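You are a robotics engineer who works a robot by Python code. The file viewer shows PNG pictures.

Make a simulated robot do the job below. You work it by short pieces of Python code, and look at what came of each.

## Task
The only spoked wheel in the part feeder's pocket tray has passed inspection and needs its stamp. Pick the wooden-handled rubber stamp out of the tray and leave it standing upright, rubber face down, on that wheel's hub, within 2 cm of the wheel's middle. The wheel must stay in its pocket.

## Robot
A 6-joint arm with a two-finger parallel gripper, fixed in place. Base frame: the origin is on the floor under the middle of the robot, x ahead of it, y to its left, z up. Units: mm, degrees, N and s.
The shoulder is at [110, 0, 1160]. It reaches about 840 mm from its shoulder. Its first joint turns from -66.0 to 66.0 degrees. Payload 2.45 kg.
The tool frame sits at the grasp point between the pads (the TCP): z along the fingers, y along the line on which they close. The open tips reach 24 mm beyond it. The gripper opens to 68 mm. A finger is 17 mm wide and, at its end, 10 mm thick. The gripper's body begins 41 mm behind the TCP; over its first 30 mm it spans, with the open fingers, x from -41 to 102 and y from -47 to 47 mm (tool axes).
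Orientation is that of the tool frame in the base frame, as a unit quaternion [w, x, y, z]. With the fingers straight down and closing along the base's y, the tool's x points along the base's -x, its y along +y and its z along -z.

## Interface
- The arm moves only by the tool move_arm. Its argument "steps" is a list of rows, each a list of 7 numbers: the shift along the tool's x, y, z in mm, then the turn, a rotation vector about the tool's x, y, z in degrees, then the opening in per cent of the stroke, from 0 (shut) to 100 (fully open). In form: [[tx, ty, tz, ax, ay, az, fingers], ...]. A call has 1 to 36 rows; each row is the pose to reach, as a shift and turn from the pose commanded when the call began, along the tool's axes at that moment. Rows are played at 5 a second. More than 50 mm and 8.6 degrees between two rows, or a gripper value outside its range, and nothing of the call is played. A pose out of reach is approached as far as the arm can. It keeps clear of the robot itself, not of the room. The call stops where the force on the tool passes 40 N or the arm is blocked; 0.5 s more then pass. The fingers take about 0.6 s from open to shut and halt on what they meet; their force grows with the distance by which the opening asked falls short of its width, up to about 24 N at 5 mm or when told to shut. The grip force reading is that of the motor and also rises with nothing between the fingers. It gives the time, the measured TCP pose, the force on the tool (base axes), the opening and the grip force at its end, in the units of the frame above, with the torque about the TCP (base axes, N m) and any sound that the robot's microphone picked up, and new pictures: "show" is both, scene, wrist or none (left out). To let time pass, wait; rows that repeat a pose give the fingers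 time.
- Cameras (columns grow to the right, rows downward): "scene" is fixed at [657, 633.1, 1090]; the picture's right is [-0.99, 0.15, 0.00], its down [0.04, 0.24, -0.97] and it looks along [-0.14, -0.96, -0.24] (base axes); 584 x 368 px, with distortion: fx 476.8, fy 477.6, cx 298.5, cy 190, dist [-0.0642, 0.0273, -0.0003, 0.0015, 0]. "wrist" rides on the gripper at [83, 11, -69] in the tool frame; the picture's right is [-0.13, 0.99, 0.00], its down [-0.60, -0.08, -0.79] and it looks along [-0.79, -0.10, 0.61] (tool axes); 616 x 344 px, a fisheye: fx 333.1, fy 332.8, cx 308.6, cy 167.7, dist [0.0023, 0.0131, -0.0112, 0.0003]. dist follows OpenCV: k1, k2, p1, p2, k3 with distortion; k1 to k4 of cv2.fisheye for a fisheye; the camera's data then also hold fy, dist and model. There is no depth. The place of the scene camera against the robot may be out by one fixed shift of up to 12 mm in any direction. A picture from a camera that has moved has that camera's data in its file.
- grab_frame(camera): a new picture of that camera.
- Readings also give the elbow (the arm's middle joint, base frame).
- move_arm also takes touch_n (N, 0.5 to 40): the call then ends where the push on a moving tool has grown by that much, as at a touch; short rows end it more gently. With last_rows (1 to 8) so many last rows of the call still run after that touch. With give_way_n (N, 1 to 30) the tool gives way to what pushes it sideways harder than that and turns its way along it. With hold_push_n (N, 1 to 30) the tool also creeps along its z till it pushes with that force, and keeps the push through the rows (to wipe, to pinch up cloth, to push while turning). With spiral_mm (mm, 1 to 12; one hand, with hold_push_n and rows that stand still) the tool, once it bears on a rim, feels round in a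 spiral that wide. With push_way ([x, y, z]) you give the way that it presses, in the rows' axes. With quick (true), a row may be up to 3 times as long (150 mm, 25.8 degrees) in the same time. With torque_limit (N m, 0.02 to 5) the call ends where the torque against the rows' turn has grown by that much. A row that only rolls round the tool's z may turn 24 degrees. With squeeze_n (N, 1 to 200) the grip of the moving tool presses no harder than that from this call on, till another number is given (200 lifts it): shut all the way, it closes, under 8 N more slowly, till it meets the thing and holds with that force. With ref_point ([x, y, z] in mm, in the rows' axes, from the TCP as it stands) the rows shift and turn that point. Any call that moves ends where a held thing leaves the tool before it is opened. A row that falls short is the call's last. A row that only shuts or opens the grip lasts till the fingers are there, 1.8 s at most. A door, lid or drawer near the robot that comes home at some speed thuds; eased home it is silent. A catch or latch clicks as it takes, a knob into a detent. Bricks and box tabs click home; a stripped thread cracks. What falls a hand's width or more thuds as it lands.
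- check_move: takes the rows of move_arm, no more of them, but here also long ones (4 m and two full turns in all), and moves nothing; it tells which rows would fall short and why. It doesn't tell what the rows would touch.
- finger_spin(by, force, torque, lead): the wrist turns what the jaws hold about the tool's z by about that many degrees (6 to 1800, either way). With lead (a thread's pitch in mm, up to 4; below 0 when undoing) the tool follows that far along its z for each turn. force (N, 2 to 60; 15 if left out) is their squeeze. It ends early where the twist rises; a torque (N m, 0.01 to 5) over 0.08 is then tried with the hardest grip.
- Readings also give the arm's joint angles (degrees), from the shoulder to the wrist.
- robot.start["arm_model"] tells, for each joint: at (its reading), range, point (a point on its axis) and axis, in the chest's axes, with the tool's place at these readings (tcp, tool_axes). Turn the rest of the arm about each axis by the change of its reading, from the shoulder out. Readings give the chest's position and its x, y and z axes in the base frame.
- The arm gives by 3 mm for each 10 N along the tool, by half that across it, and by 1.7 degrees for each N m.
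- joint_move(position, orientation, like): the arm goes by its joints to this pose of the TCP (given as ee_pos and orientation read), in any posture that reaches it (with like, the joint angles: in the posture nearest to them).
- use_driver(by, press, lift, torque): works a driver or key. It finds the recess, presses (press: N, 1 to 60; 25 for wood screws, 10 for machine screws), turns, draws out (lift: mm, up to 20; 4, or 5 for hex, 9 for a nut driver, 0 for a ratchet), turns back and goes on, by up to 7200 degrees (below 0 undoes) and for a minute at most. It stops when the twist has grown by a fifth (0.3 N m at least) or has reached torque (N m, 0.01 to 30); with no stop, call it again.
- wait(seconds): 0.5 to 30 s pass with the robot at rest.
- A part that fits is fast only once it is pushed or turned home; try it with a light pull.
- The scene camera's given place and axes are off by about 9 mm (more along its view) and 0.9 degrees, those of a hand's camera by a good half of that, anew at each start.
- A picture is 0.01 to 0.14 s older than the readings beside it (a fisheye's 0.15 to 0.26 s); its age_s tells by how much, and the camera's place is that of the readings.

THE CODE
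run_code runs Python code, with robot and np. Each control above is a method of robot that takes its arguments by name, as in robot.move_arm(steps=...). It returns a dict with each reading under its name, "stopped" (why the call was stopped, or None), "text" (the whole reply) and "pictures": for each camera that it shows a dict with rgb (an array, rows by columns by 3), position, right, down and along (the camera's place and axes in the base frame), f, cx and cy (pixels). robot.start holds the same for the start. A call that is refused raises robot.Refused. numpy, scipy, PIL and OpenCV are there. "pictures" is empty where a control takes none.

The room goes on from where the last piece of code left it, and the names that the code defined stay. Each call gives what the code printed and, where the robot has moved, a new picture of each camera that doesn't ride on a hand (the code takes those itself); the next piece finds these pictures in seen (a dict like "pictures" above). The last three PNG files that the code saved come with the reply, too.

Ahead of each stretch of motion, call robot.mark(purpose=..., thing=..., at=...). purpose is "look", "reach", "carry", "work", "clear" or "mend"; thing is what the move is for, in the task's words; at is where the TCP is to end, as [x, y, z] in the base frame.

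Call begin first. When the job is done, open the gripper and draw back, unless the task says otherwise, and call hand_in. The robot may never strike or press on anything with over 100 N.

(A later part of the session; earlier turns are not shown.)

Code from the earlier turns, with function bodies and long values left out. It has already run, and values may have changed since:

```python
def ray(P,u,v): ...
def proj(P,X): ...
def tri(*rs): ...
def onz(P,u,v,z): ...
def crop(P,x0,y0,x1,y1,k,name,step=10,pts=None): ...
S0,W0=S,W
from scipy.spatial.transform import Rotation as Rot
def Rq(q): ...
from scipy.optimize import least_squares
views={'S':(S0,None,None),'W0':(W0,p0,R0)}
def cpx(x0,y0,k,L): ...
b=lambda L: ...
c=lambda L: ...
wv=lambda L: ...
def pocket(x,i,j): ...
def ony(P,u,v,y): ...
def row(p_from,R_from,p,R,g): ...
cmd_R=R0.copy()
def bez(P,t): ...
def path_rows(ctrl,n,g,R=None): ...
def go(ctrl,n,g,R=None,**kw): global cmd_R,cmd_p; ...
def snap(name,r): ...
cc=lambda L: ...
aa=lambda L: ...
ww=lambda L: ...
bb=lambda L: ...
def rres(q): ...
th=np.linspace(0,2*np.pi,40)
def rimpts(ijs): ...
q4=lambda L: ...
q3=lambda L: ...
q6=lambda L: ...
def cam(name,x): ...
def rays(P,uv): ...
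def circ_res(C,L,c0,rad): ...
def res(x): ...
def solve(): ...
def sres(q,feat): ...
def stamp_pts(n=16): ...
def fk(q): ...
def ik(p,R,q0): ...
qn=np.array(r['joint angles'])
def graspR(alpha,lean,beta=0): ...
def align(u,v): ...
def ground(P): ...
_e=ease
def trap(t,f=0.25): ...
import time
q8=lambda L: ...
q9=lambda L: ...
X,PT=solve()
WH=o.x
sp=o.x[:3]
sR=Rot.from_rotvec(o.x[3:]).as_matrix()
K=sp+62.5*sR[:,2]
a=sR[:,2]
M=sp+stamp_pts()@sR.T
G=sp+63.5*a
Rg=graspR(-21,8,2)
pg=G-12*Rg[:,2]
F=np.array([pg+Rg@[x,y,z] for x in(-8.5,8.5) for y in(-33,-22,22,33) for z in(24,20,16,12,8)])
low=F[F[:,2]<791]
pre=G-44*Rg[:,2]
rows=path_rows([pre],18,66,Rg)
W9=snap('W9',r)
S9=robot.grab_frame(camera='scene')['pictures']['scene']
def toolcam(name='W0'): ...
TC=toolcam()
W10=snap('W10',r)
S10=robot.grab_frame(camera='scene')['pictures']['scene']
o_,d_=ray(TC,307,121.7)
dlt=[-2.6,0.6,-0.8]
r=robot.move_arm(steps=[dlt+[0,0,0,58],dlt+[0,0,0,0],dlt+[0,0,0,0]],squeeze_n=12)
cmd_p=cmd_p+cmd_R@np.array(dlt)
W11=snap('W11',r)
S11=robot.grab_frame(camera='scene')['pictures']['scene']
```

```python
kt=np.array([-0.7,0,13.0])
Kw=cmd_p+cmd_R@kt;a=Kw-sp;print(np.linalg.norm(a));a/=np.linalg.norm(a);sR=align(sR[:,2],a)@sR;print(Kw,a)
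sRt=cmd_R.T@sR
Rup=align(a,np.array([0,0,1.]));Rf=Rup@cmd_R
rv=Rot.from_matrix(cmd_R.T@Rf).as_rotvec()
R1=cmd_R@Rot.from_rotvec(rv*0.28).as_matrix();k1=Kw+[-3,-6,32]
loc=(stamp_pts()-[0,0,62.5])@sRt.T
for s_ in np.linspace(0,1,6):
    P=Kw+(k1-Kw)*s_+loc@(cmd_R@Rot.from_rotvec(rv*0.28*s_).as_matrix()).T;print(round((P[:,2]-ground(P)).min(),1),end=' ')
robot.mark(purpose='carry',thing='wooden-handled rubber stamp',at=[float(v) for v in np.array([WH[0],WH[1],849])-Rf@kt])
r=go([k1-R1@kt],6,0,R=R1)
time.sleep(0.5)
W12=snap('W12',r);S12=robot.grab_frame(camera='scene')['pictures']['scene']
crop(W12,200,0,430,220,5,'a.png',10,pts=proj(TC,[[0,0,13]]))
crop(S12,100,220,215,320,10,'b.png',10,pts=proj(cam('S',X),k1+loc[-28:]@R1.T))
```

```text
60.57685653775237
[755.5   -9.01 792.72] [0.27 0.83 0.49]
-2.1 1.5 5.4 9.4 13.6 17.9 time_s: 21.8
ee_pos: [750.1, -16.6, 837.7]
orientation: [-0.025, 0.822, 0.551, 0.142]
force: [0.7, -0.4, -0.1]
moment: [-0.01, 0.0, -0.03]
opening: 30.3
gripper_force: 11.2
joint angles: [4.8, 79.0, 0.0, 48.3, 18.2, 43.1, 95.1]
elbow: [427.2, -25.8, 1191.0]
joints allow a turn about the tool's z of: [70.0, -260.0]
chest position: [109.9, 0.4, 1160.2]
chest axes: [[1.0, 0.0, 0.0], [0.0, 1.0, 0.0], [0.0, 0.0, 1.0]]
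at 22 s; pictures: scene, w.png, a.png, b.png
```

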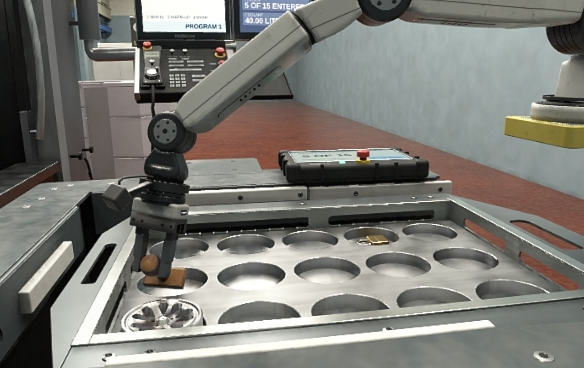

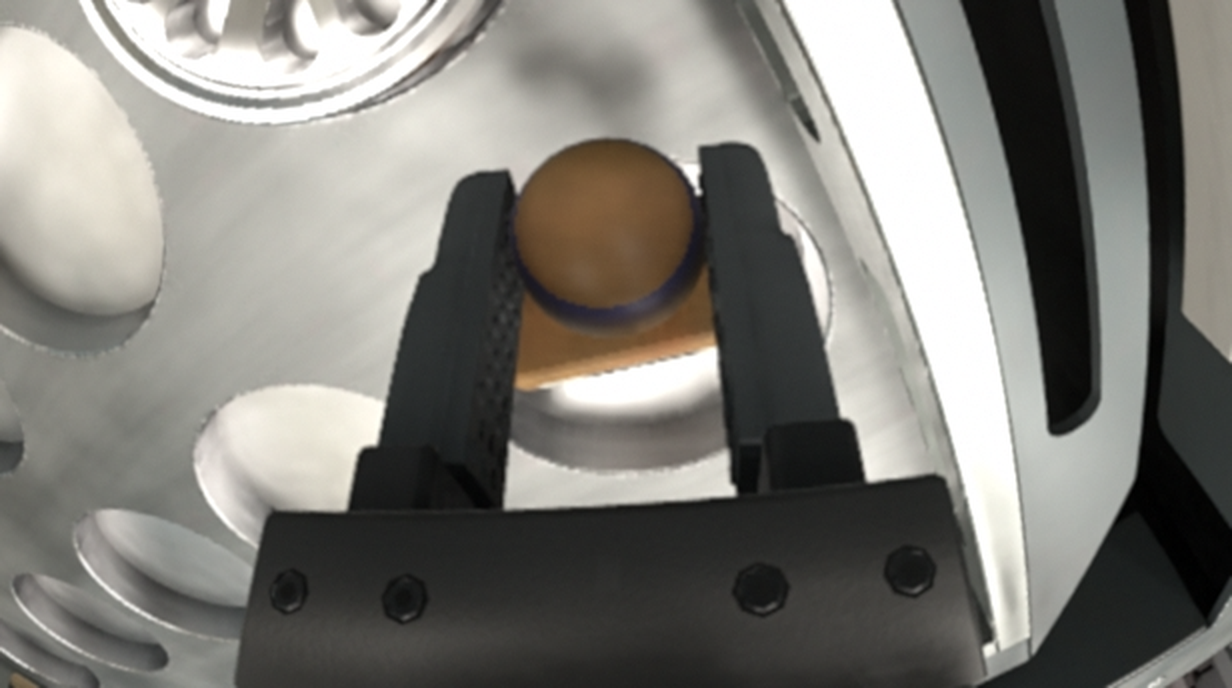

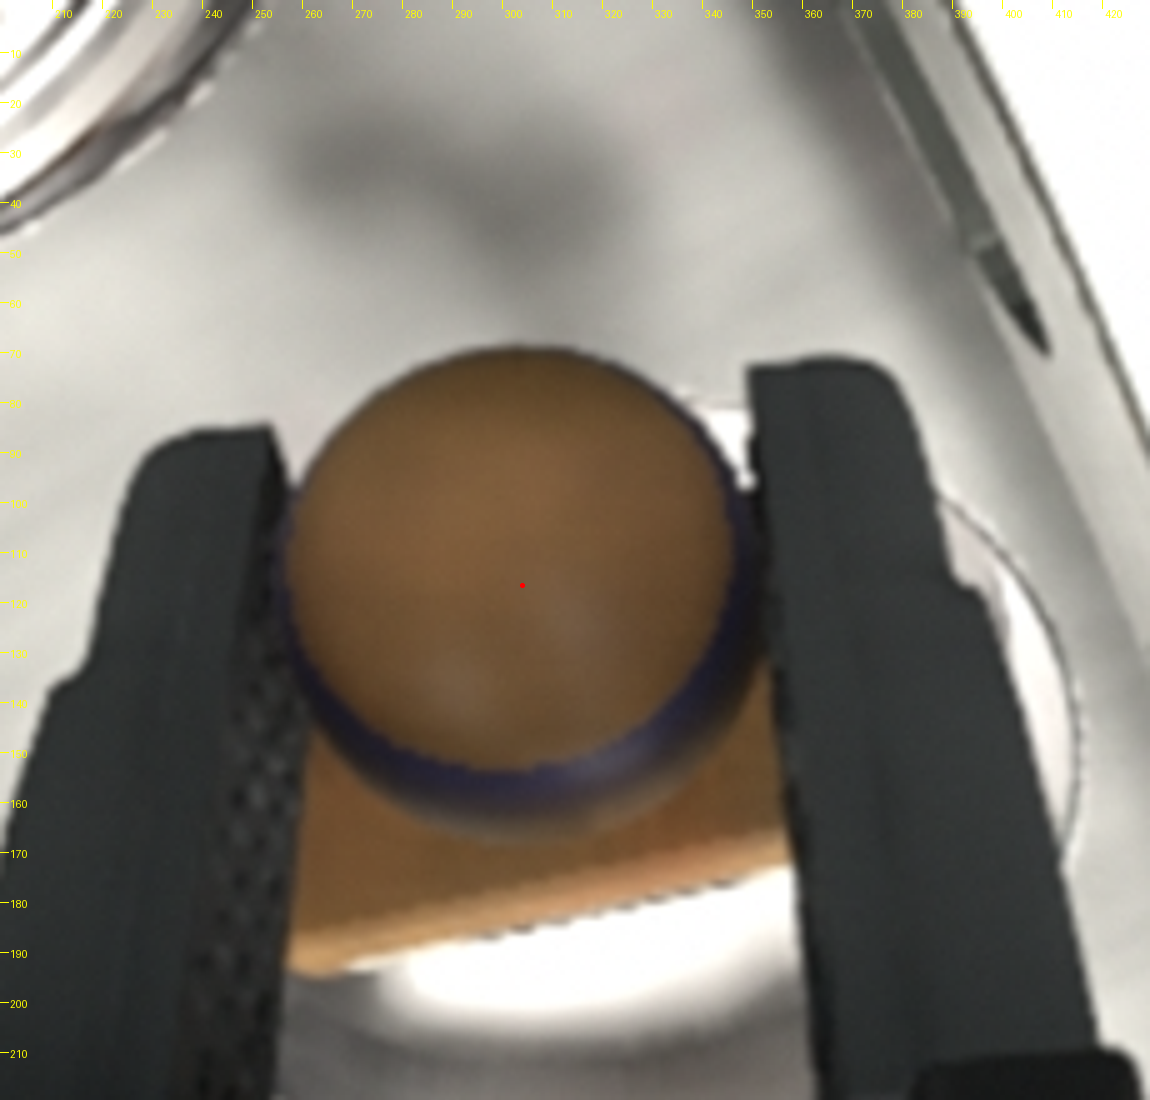

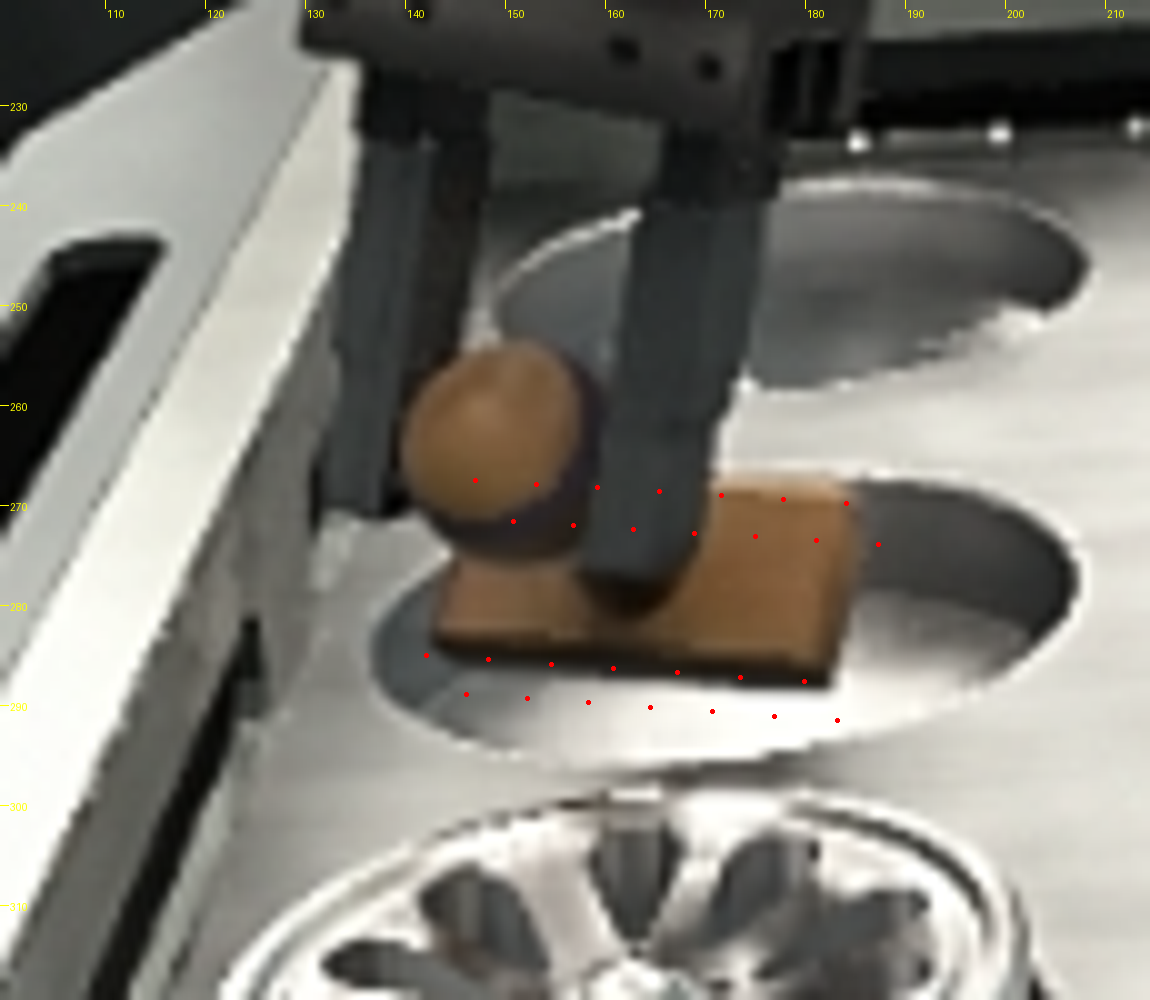

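```python
p12=0.5*(views['W12'][1]+cmd_p);R12=views['W12'][2]
hf=[('T',None,(0,0,62.5),(304,118),1),('T',None,(-13.7,29.5,15.5),(255.5,191.5),2),
 ('S',(p12,R12),(-13.7,29.5,15.5),(183.5,268),.7),('S',(p12,R12),(13.7,-29.5,15.5),(142.8,283.2),.7),('S',(p12,R12),(13.7,29.5,15.5),(180.3,285.2),.7),('S',(p12,R12),(0,0,62.5),(151,264.7),.7)]
def hres(q):
    R=Rot.from_rotvec(q[3:]).as_matrix();r=[]
    for n,pose,p,uv,s_ in hf:
        Xt=q[:3]+R@(np.array(p,float)-[0,0,62.5])
        r+=list(((proj(TC,Xt) if n=='T' else proj(cam('S',X),pose[0]+pose[1]@Xt))[0]-uv)/s_)
    r.append((np.linalg.norm(q[:3]-TC['position'])-15.9/np.sin(48.7/333))/1.5)
    return np.array(r)
o=least_squares(hres,np.r_[kt,Rot.from_matrix(sRt).as_rotvec()]);print(o.fun)
sRt2=Rot.from_rotvec(o.x[3:]).as_matrix();print(o.x[:3],sRt[:,2],sRt2[:,2],np.degrees(np.arccos(sRt[:,2]@sRt2[:,2])))
assert sRt[:,2]@sRt2[:,2]>np.cos(np.radians(6))
kt=o.x[:3];sRt=sRt2;loc=(stamp_pts()-[0,0,62.5])@sRt.T
Rf=align(cmd_R@sRt[:,2],np.array([0,0,1.]))@cmd_R
hubxy=np.array([732.6,72.9])
pf=np.r_[hubxy,866]-Rf@kt
ctrl=[cmd_p+[-2,-4,45],np.array([738,10,885]),pf]
rows=path_rows(ctrl,14,0,Rf)
clr=[]
for q in rows:
    p=cmd_p+cmd_R@np.array(q[:3]);R=cmd_R@Rot.from_rotvec(q[3:6],degrees=True).as_matrix();P=p+(loc+kt)@R.T;clr.append(round((P[:,2]-ground(P)).min()))
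print(clr);ck=robot.check_move(steps=rows)['text'];print(ck)
assert min(clr)>8 and 'every row' in ck
robot.mark(purpose='carry',thing='wooden-handled rubber stamp',at=[float(v) for v in np.r_[hubxy,849]-Rf@kt])
r=go(ctrl,14,0,R=Rf)
time.sleep(0.5)
W13=snap('W13',r);S13=robot.grab_frame(camera='scene')['pictures']['scene']
crop(S13,100,220,225,340,9,'b.png',10,pts=proj(cam('S',X),np.r_[cmd_p+(loc[-28:]+kt)@cmd_R.T,[cmd_p+cmd_R@kt,np.r_[hubxy,783]]]))
```

```text
[ 0.22 -0.48  1.3  -0.2   0.94  0.09  0.96 -0.13 -0.04  0.49  0.85 -0.75 -1.27]
[ 0.52  0.18 11.99] [ 0.85  0.02 -0.52] [ 0.88  0.03 -0.48] 3.0939439978929992
[22, 25, 30, 28, 24, 29, 32, 16, 16, 15, 14, 14, 14, 13]
every row is in reach
time_s: 24.9
ee_pos: [727.4, 64.7, 870.2]
orientation: [-0.252, 0.729, 0.456, 0.443]
force: [-0.8, -0.3, -0.9]
moment: [0.0, 0.01, -0.02]
opening: 30.3
gripper_force: 11.7
joint angles: [7.7, 76.2, 0.0, 65.6, 86.1, 55.5, 42.4]
elbow: [422.6, -41.5, 1207.2]
joints allow a turn about the tool's z of: [130.0, -210.0]
chest position: [109.9, 0.4, 1160.2]
chest axes: [[1.0, 0.0, 0.0], [0.0, 1.0, 0.0], [0.0, 0.0, 1.0]]
at 25 s; pictures: scene, w.png, b.png
```

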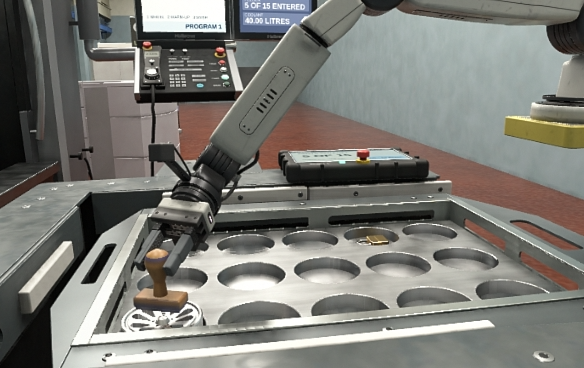

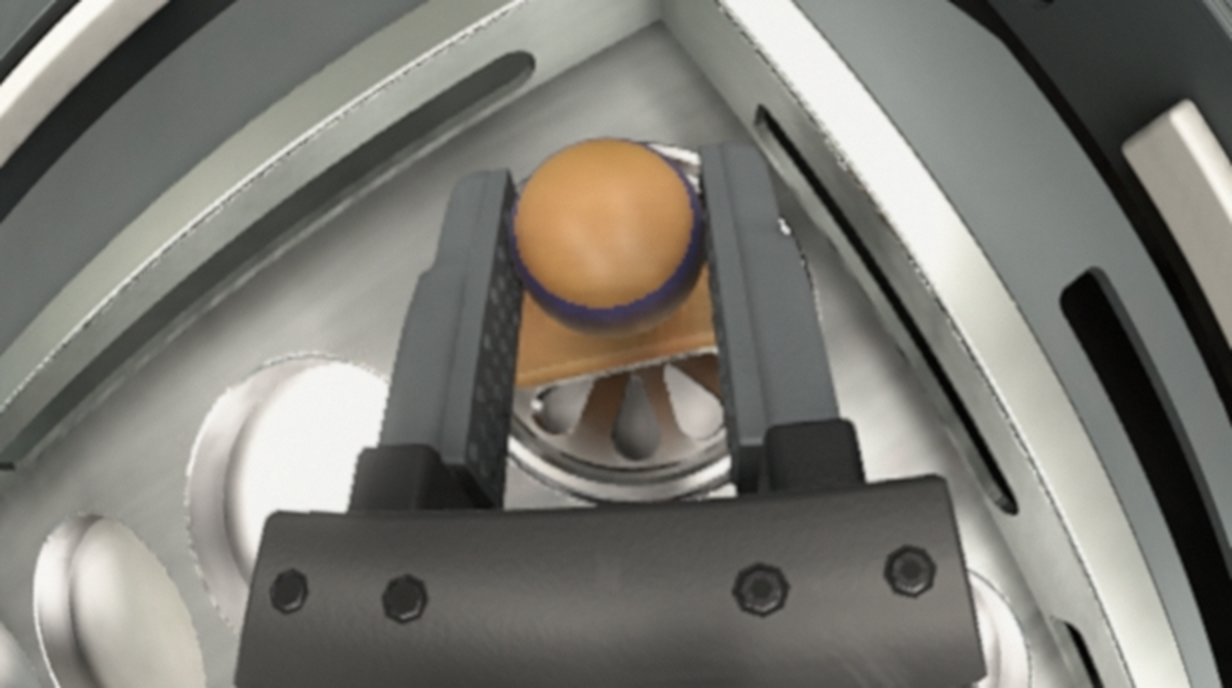

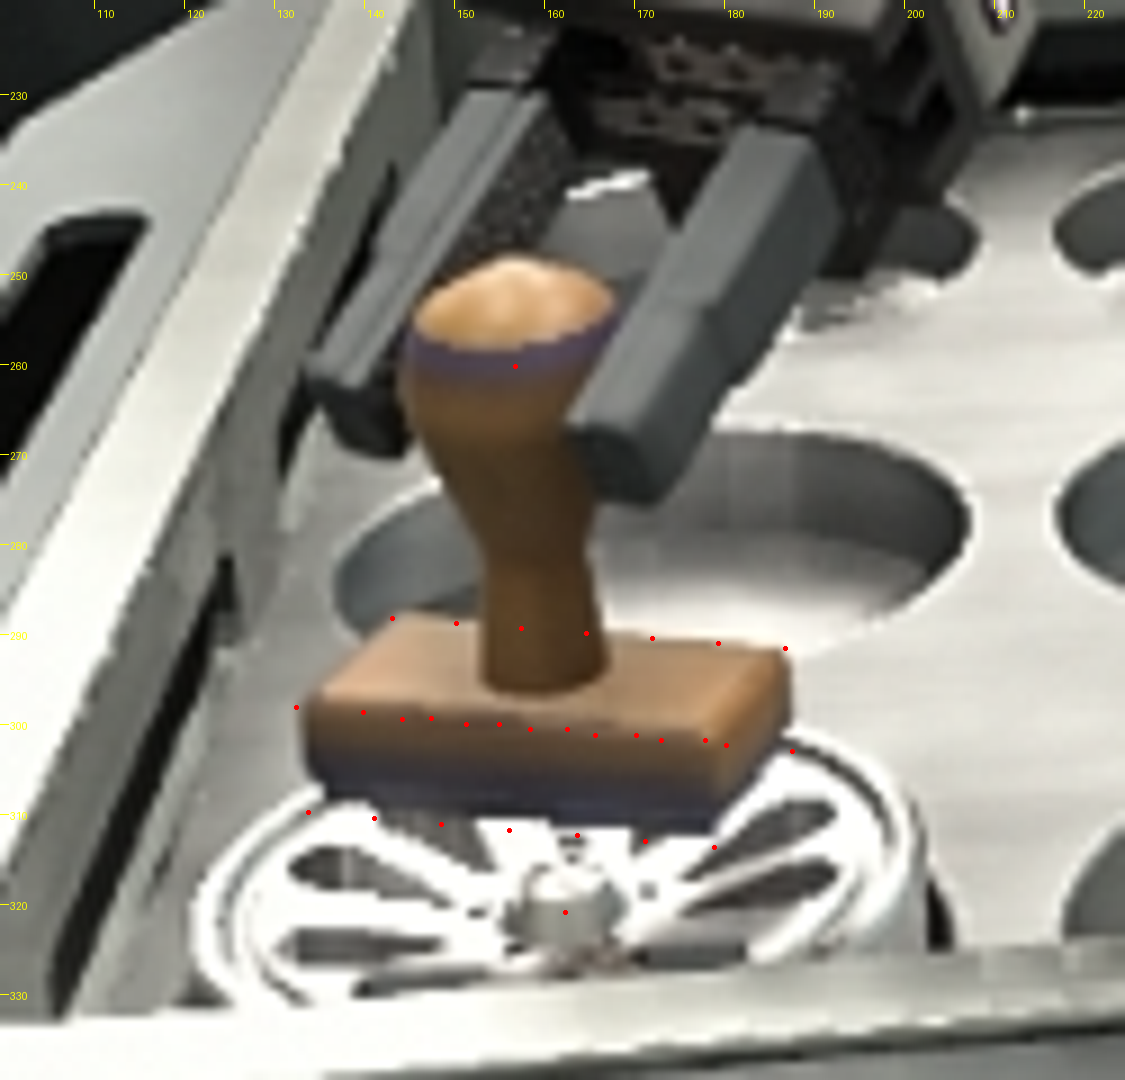

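```python
C=cam('W13',X)
L=ww([(520,462),(570,493),(640,503),(700,497),(690,152),(793,228)])
o=least_squares(lambda q:circ_res(C,L,np.r_[q,WH[2]],WH[3]),WH[:2]);print('wheel by this view',o.x,o.fun)
print('face centre',cmd_p+cmd_R@(kt-62.5*sRt[:,2]),views['W13'][1]+views['W13'][2]@(kt-62.5*sRt[:,2]),views['W13'][2]@sRt[:,2])
crop(W13,80,50,430,280,4,'a.png',20,pts=proj(C,np.r_[WH[:3]+WH[3]*np.c_[np.cos(th),np.sin(th),0*th],rimpts([(3,2)])]))
```

```text
wheel by this view [732.85  73.54] [ 0.87  0.87 -1.06  0.93  1.43  0.26]
face centre [732.6  72.9 803.5] [732.8   73.91 802.41] [-0.  0.  1.]
at 25 s; pictures: a.png
```

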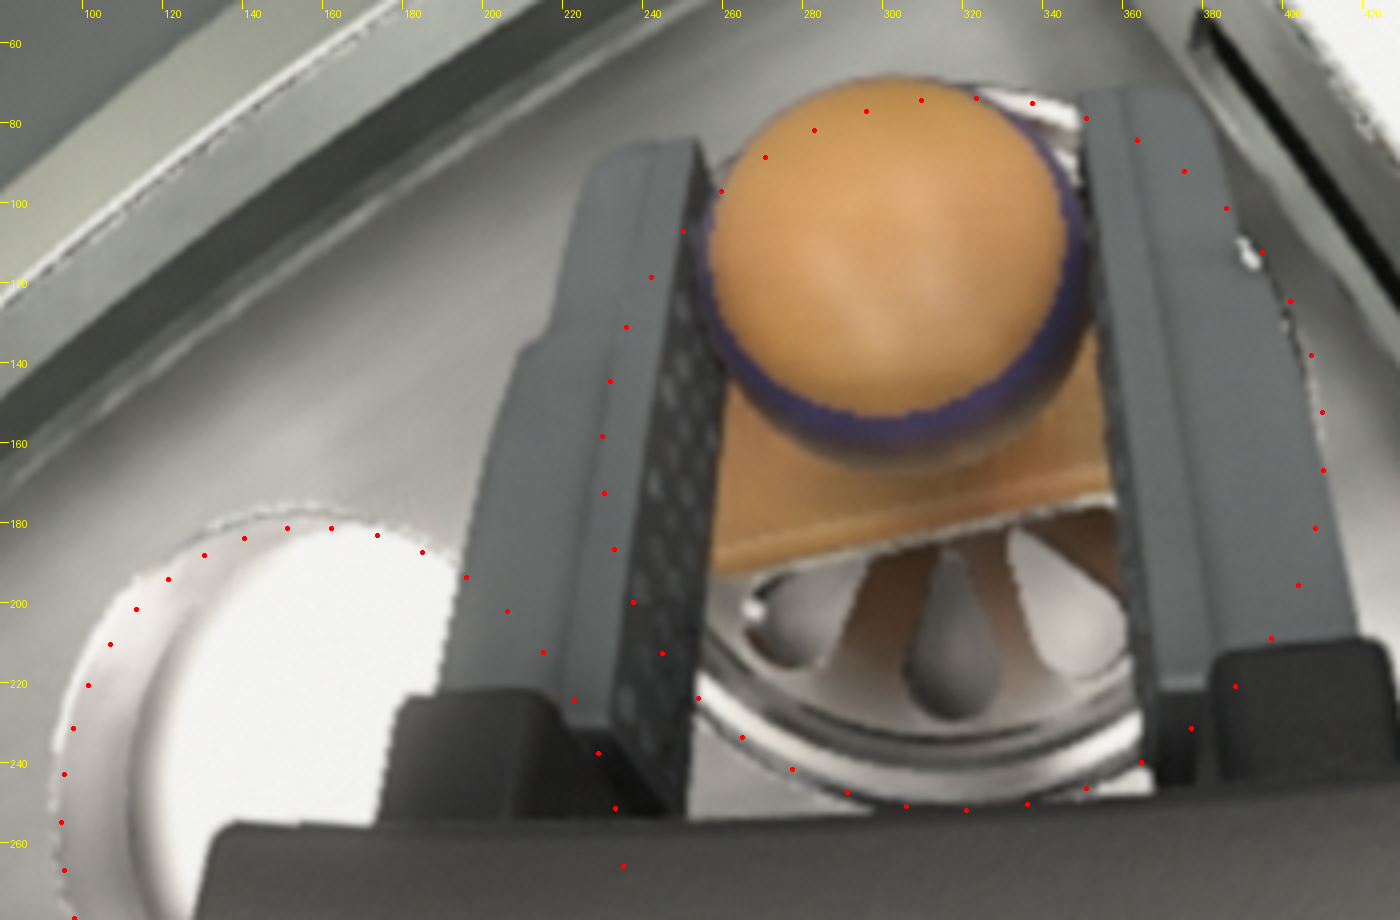

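```python
robot.mark(purpose='carry',thing='wooden-handled rubber stamp',at=[float(v) for v in cmd_p-[0,0,17]])
dz=[3,7,10.5,12.5]+list(np.arange(13.8,25,1.2))
rows=[[float(v) for v in row(cmd_p,cmd_R,cmd_p-[0,0,d],cmd_R,0)] for d in dz]
r=robot.move_arm(steps=rows,touch_n=2);print(r['text'])
pbefore=cmd_p.copy()
if r['stopped']: cmd_p=np.array(r['ee_pos']);cmd_R=Rq(r['orientation'])
else: cmd_p=cmd_p-[0,0,dz[-1]]
print('face',np.array(r['ee_pos'])+cmd_R@(kt-62.5*sRt[:,2]))
time.sleep(0.5)
W14=snap('W14',r);S14=robot.grab_frame(camera='scene')['pictures']['scene']
crop(S14,100,220,225,340,9,'b.png',10)
```

```text
time_s: 26.8
ee_pos: [728.5, 64.3, 857.0]
orientation: [-0.254, 0.729, 0.457, 0.442]
force: [-0.3, 0.7, 1.0]
moment: [0.0, 0.02, -0.01]
opening: 30.3
gripper_force: 11.6
joint angles: [7.7, 78.6, 0.0, 63.5, 86.3, 55.6, 42.1]
elbow: [421.9, -41.7, 1194.8]
joints allow a turn about the tool's z of: [130.0, -210.0]
chest position: [109.9, 0.4, 1160.2]
chest axes: [[1.0, 0.0, 0.0], [0.0, 1.0, 0.0], [0.0, 0.0, 1.0]]
stopped in row 7: the force on the tool changed by as much as was asked; the commanded pose now lies on the row's line, as far along as the tool got
face [733.67  73.6  789.2 ]
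at 27 s; pictures: scene, w.png, b.png
```

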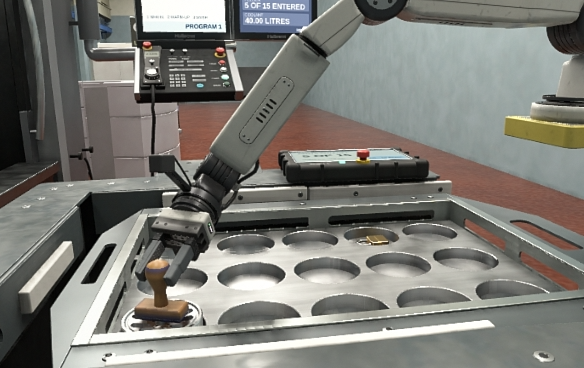

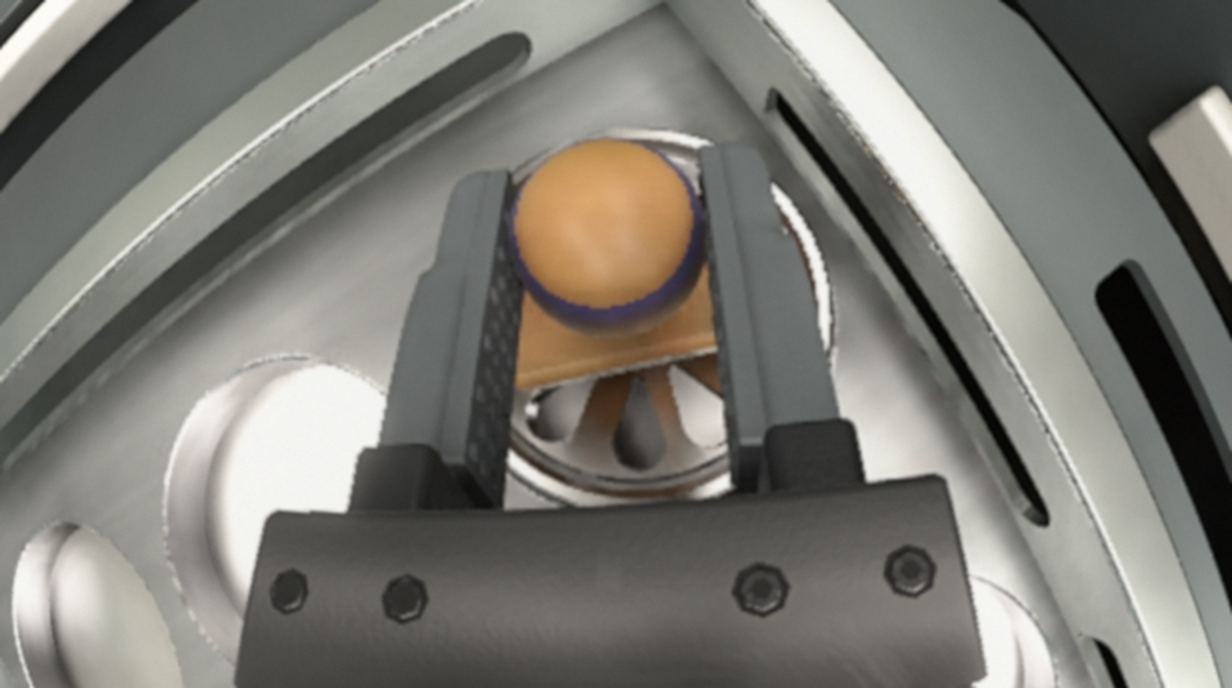

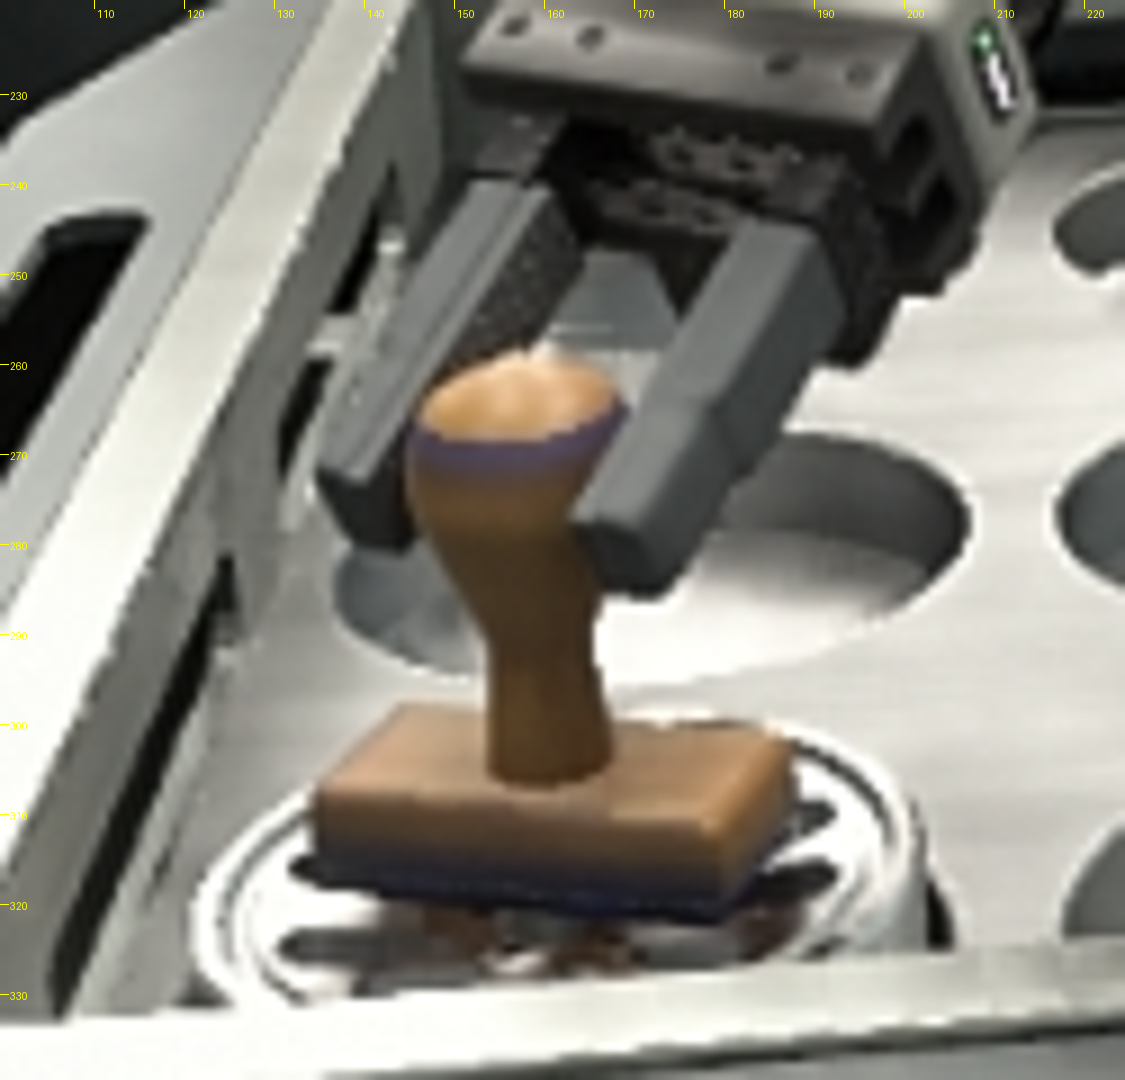

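```python
pend=cmd_p-85*cmd_R[:,2]+[0,0,55]
robot.mark(purpose='clear',thing='wooden-handled rubber stamp',at=[float(v) for v in pend])
r=robot.move_arm(steps=[[0,0,0,0,0,0,g] for g in(52,62,75)]);print(r['text'])
time.sleep(0.5)
W15=snap('W15',r);S15=robot.grab_frame(camera='scene')['pictures']['scene']
crop(S15,100,220,225,340,9,'b.png',10)
```

```text
time_s: 28.2
ee_pos: [728.5, 64.2, 856.9]
orientation: [-0.254, 0.729, 0.457, 0.442]
force: [-0.5, 0.3, 0.3]
mean force: [-0.01, 0.05, 0.01]
moment: [-0.02, -0.02, -0.02]
opening: 51.2
gripper_force: 0.1
joint angles: [7.7, 78.6, 0.0, 63.5, 86.3, 55.6, 42.1]
elbow: [421.9, -41.7, 1194.8]
joints allow a turn about the tool's z of: [130.0, -210.0]
chest position: [109.9, 0.4, 1160.2]
chest axes: [[1.0, 0.0, 0.0], [0.0, 1.0, 0.0], [0.0, 0.0, 1.0]]
at 28 s; pictures: scene, w.png, b.png
```

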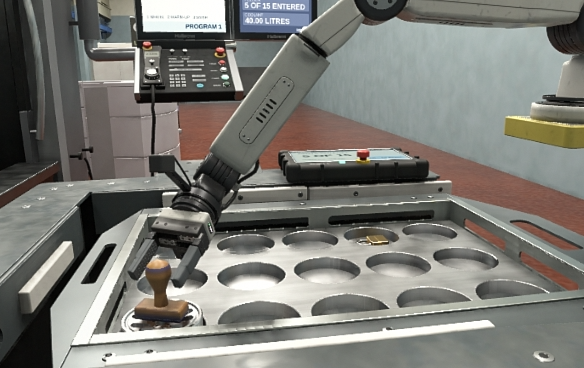

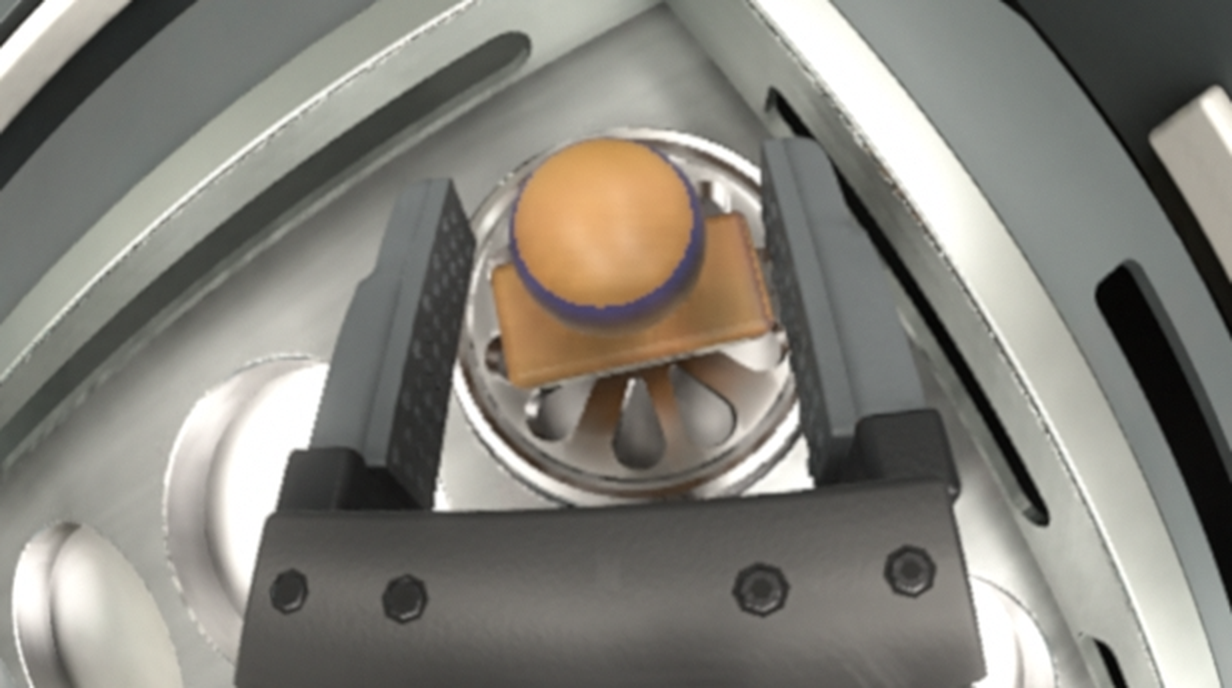

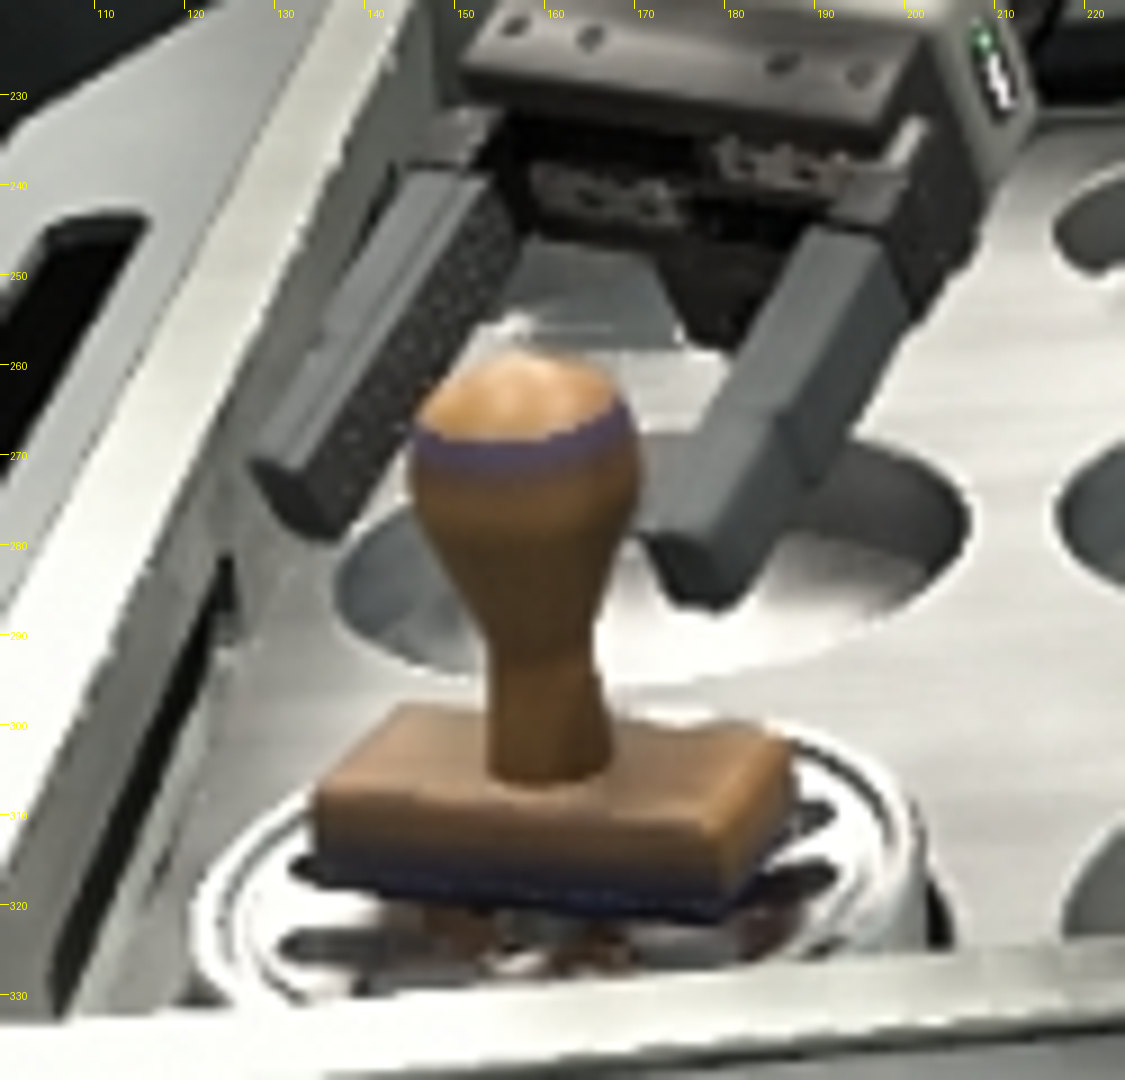

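```python
ctrl=[cmd_p-60*cmd_R[:,2]+[0,0,10],pend]
ck=robot.check_move(steps=path_rows(ctrl,8,100))['text'];print(ck);assert 'every row' in ck
robot.mark(purpose='clear',thing='wooden-handled rubber stamp',at=[float(v) for v in pend])
r=go(ctrl,8,100)
time.sleep(0.5)
W16=snap('W16',r);S16=robot.grab_frame(camera='scene')['pictures']['scene']
C=cam('W15',X);cs=np.array([onz(C,*uv,805.3) for uv in ww([(492,268),(513,388),(775,330),(741,213)])]);print('block centre',cs.mean(0),'wheel',WH[:2])
print('stamp change since release',(np.abs(S16['rgb'].astype(int)-S15['rgb']).max(2)[298:322,134:188]>40).sum(),'padlock change',(np.abs(S16['rgb'].astype(int)-S0['rgb']).max(2)[228:250,350:395]>40).sum())
crop(S16,100,220,225,340,9,'b.png',10,pts=proj(cam('S',X),[np.r_[WH[:2],z] for z in(805.3,830,851.8,867)]))
```

```text
every row is in reach
time_s: 30.2
ee_pos: [692.1, -2.9, 953.3]
orientation: [-0.254, 0.729, 0.456, 0.442]
force: [0.9, 0.3, 0.7]
moment: [0.02, 0.04, 0.0]
opening: 68.2
gripper_force: 0.1
joint angles: [15.4, 61.1, 0.0, 80.3, 80.2, 60.3, 42.3]
elbow: [389.8, -76.1, 1287.8]
joints allow a turn about the tool's z of: [130.0, -210.0]
chest position: [109.9, 0.4, 1160.2]
chest axes: [[1.0, 0.0, 0.0], [0.0, 1.0, 0.0], [0.0, 0.0, 1.0]]
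block centre [733.07  73.12 805.3 ] wheel [732.87  73.45]
stamp change since release 150 padlock change 0
at 30 s; pictures: scene, w.png, b.png
```

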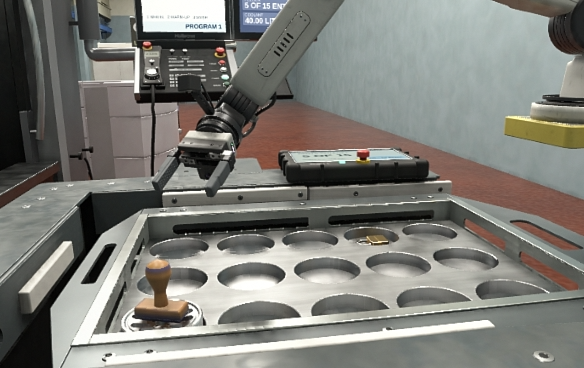

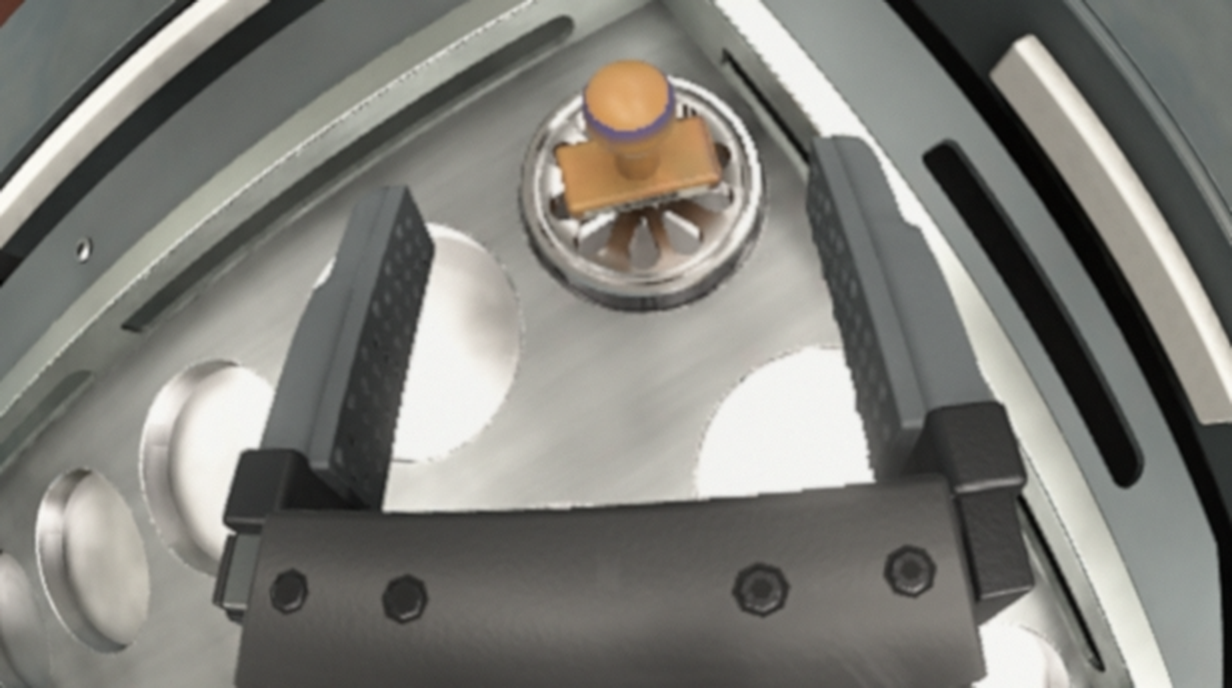

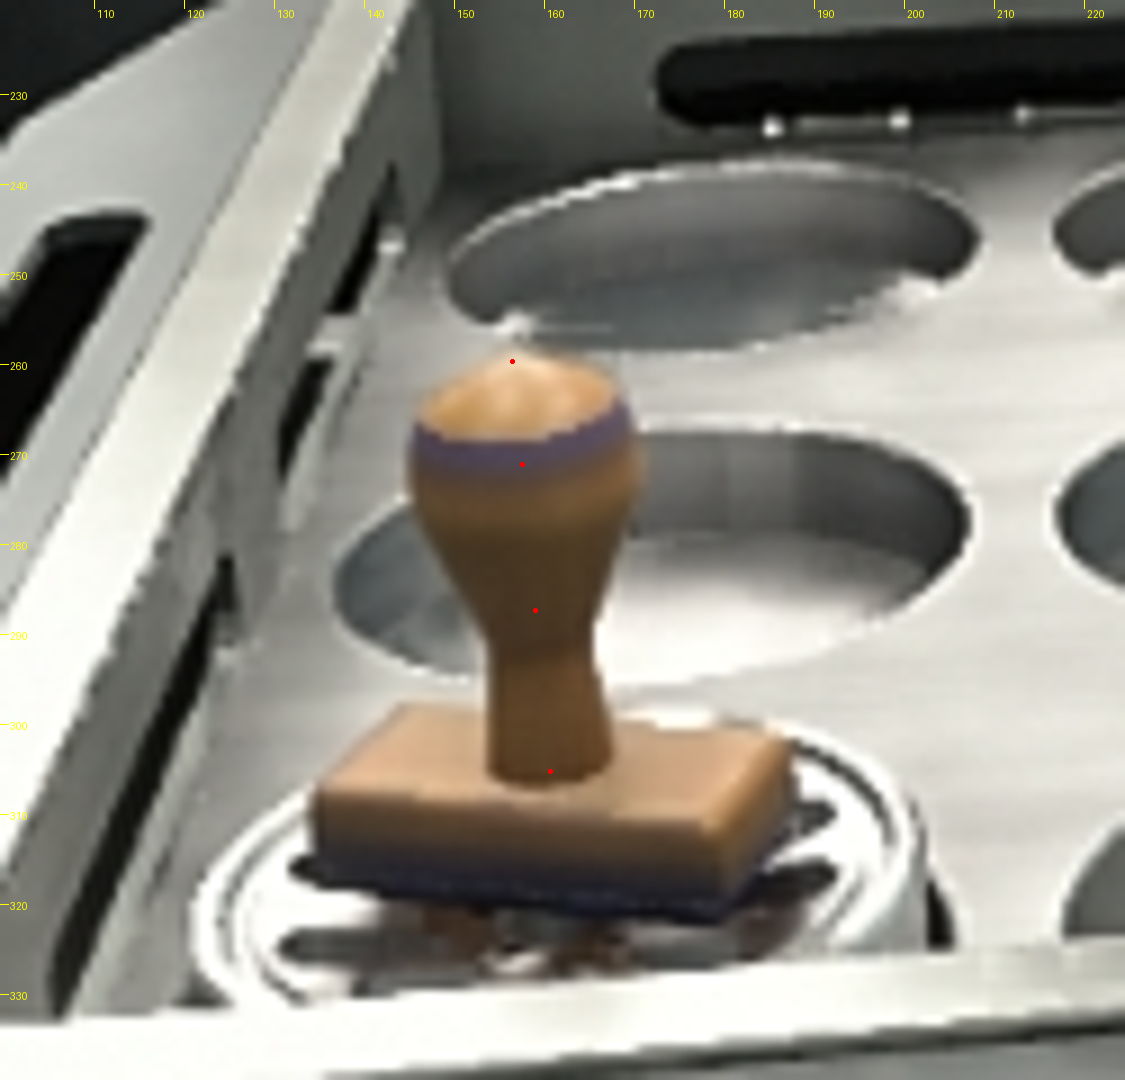

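Request:
hand_in()

```text
Handed in.
```

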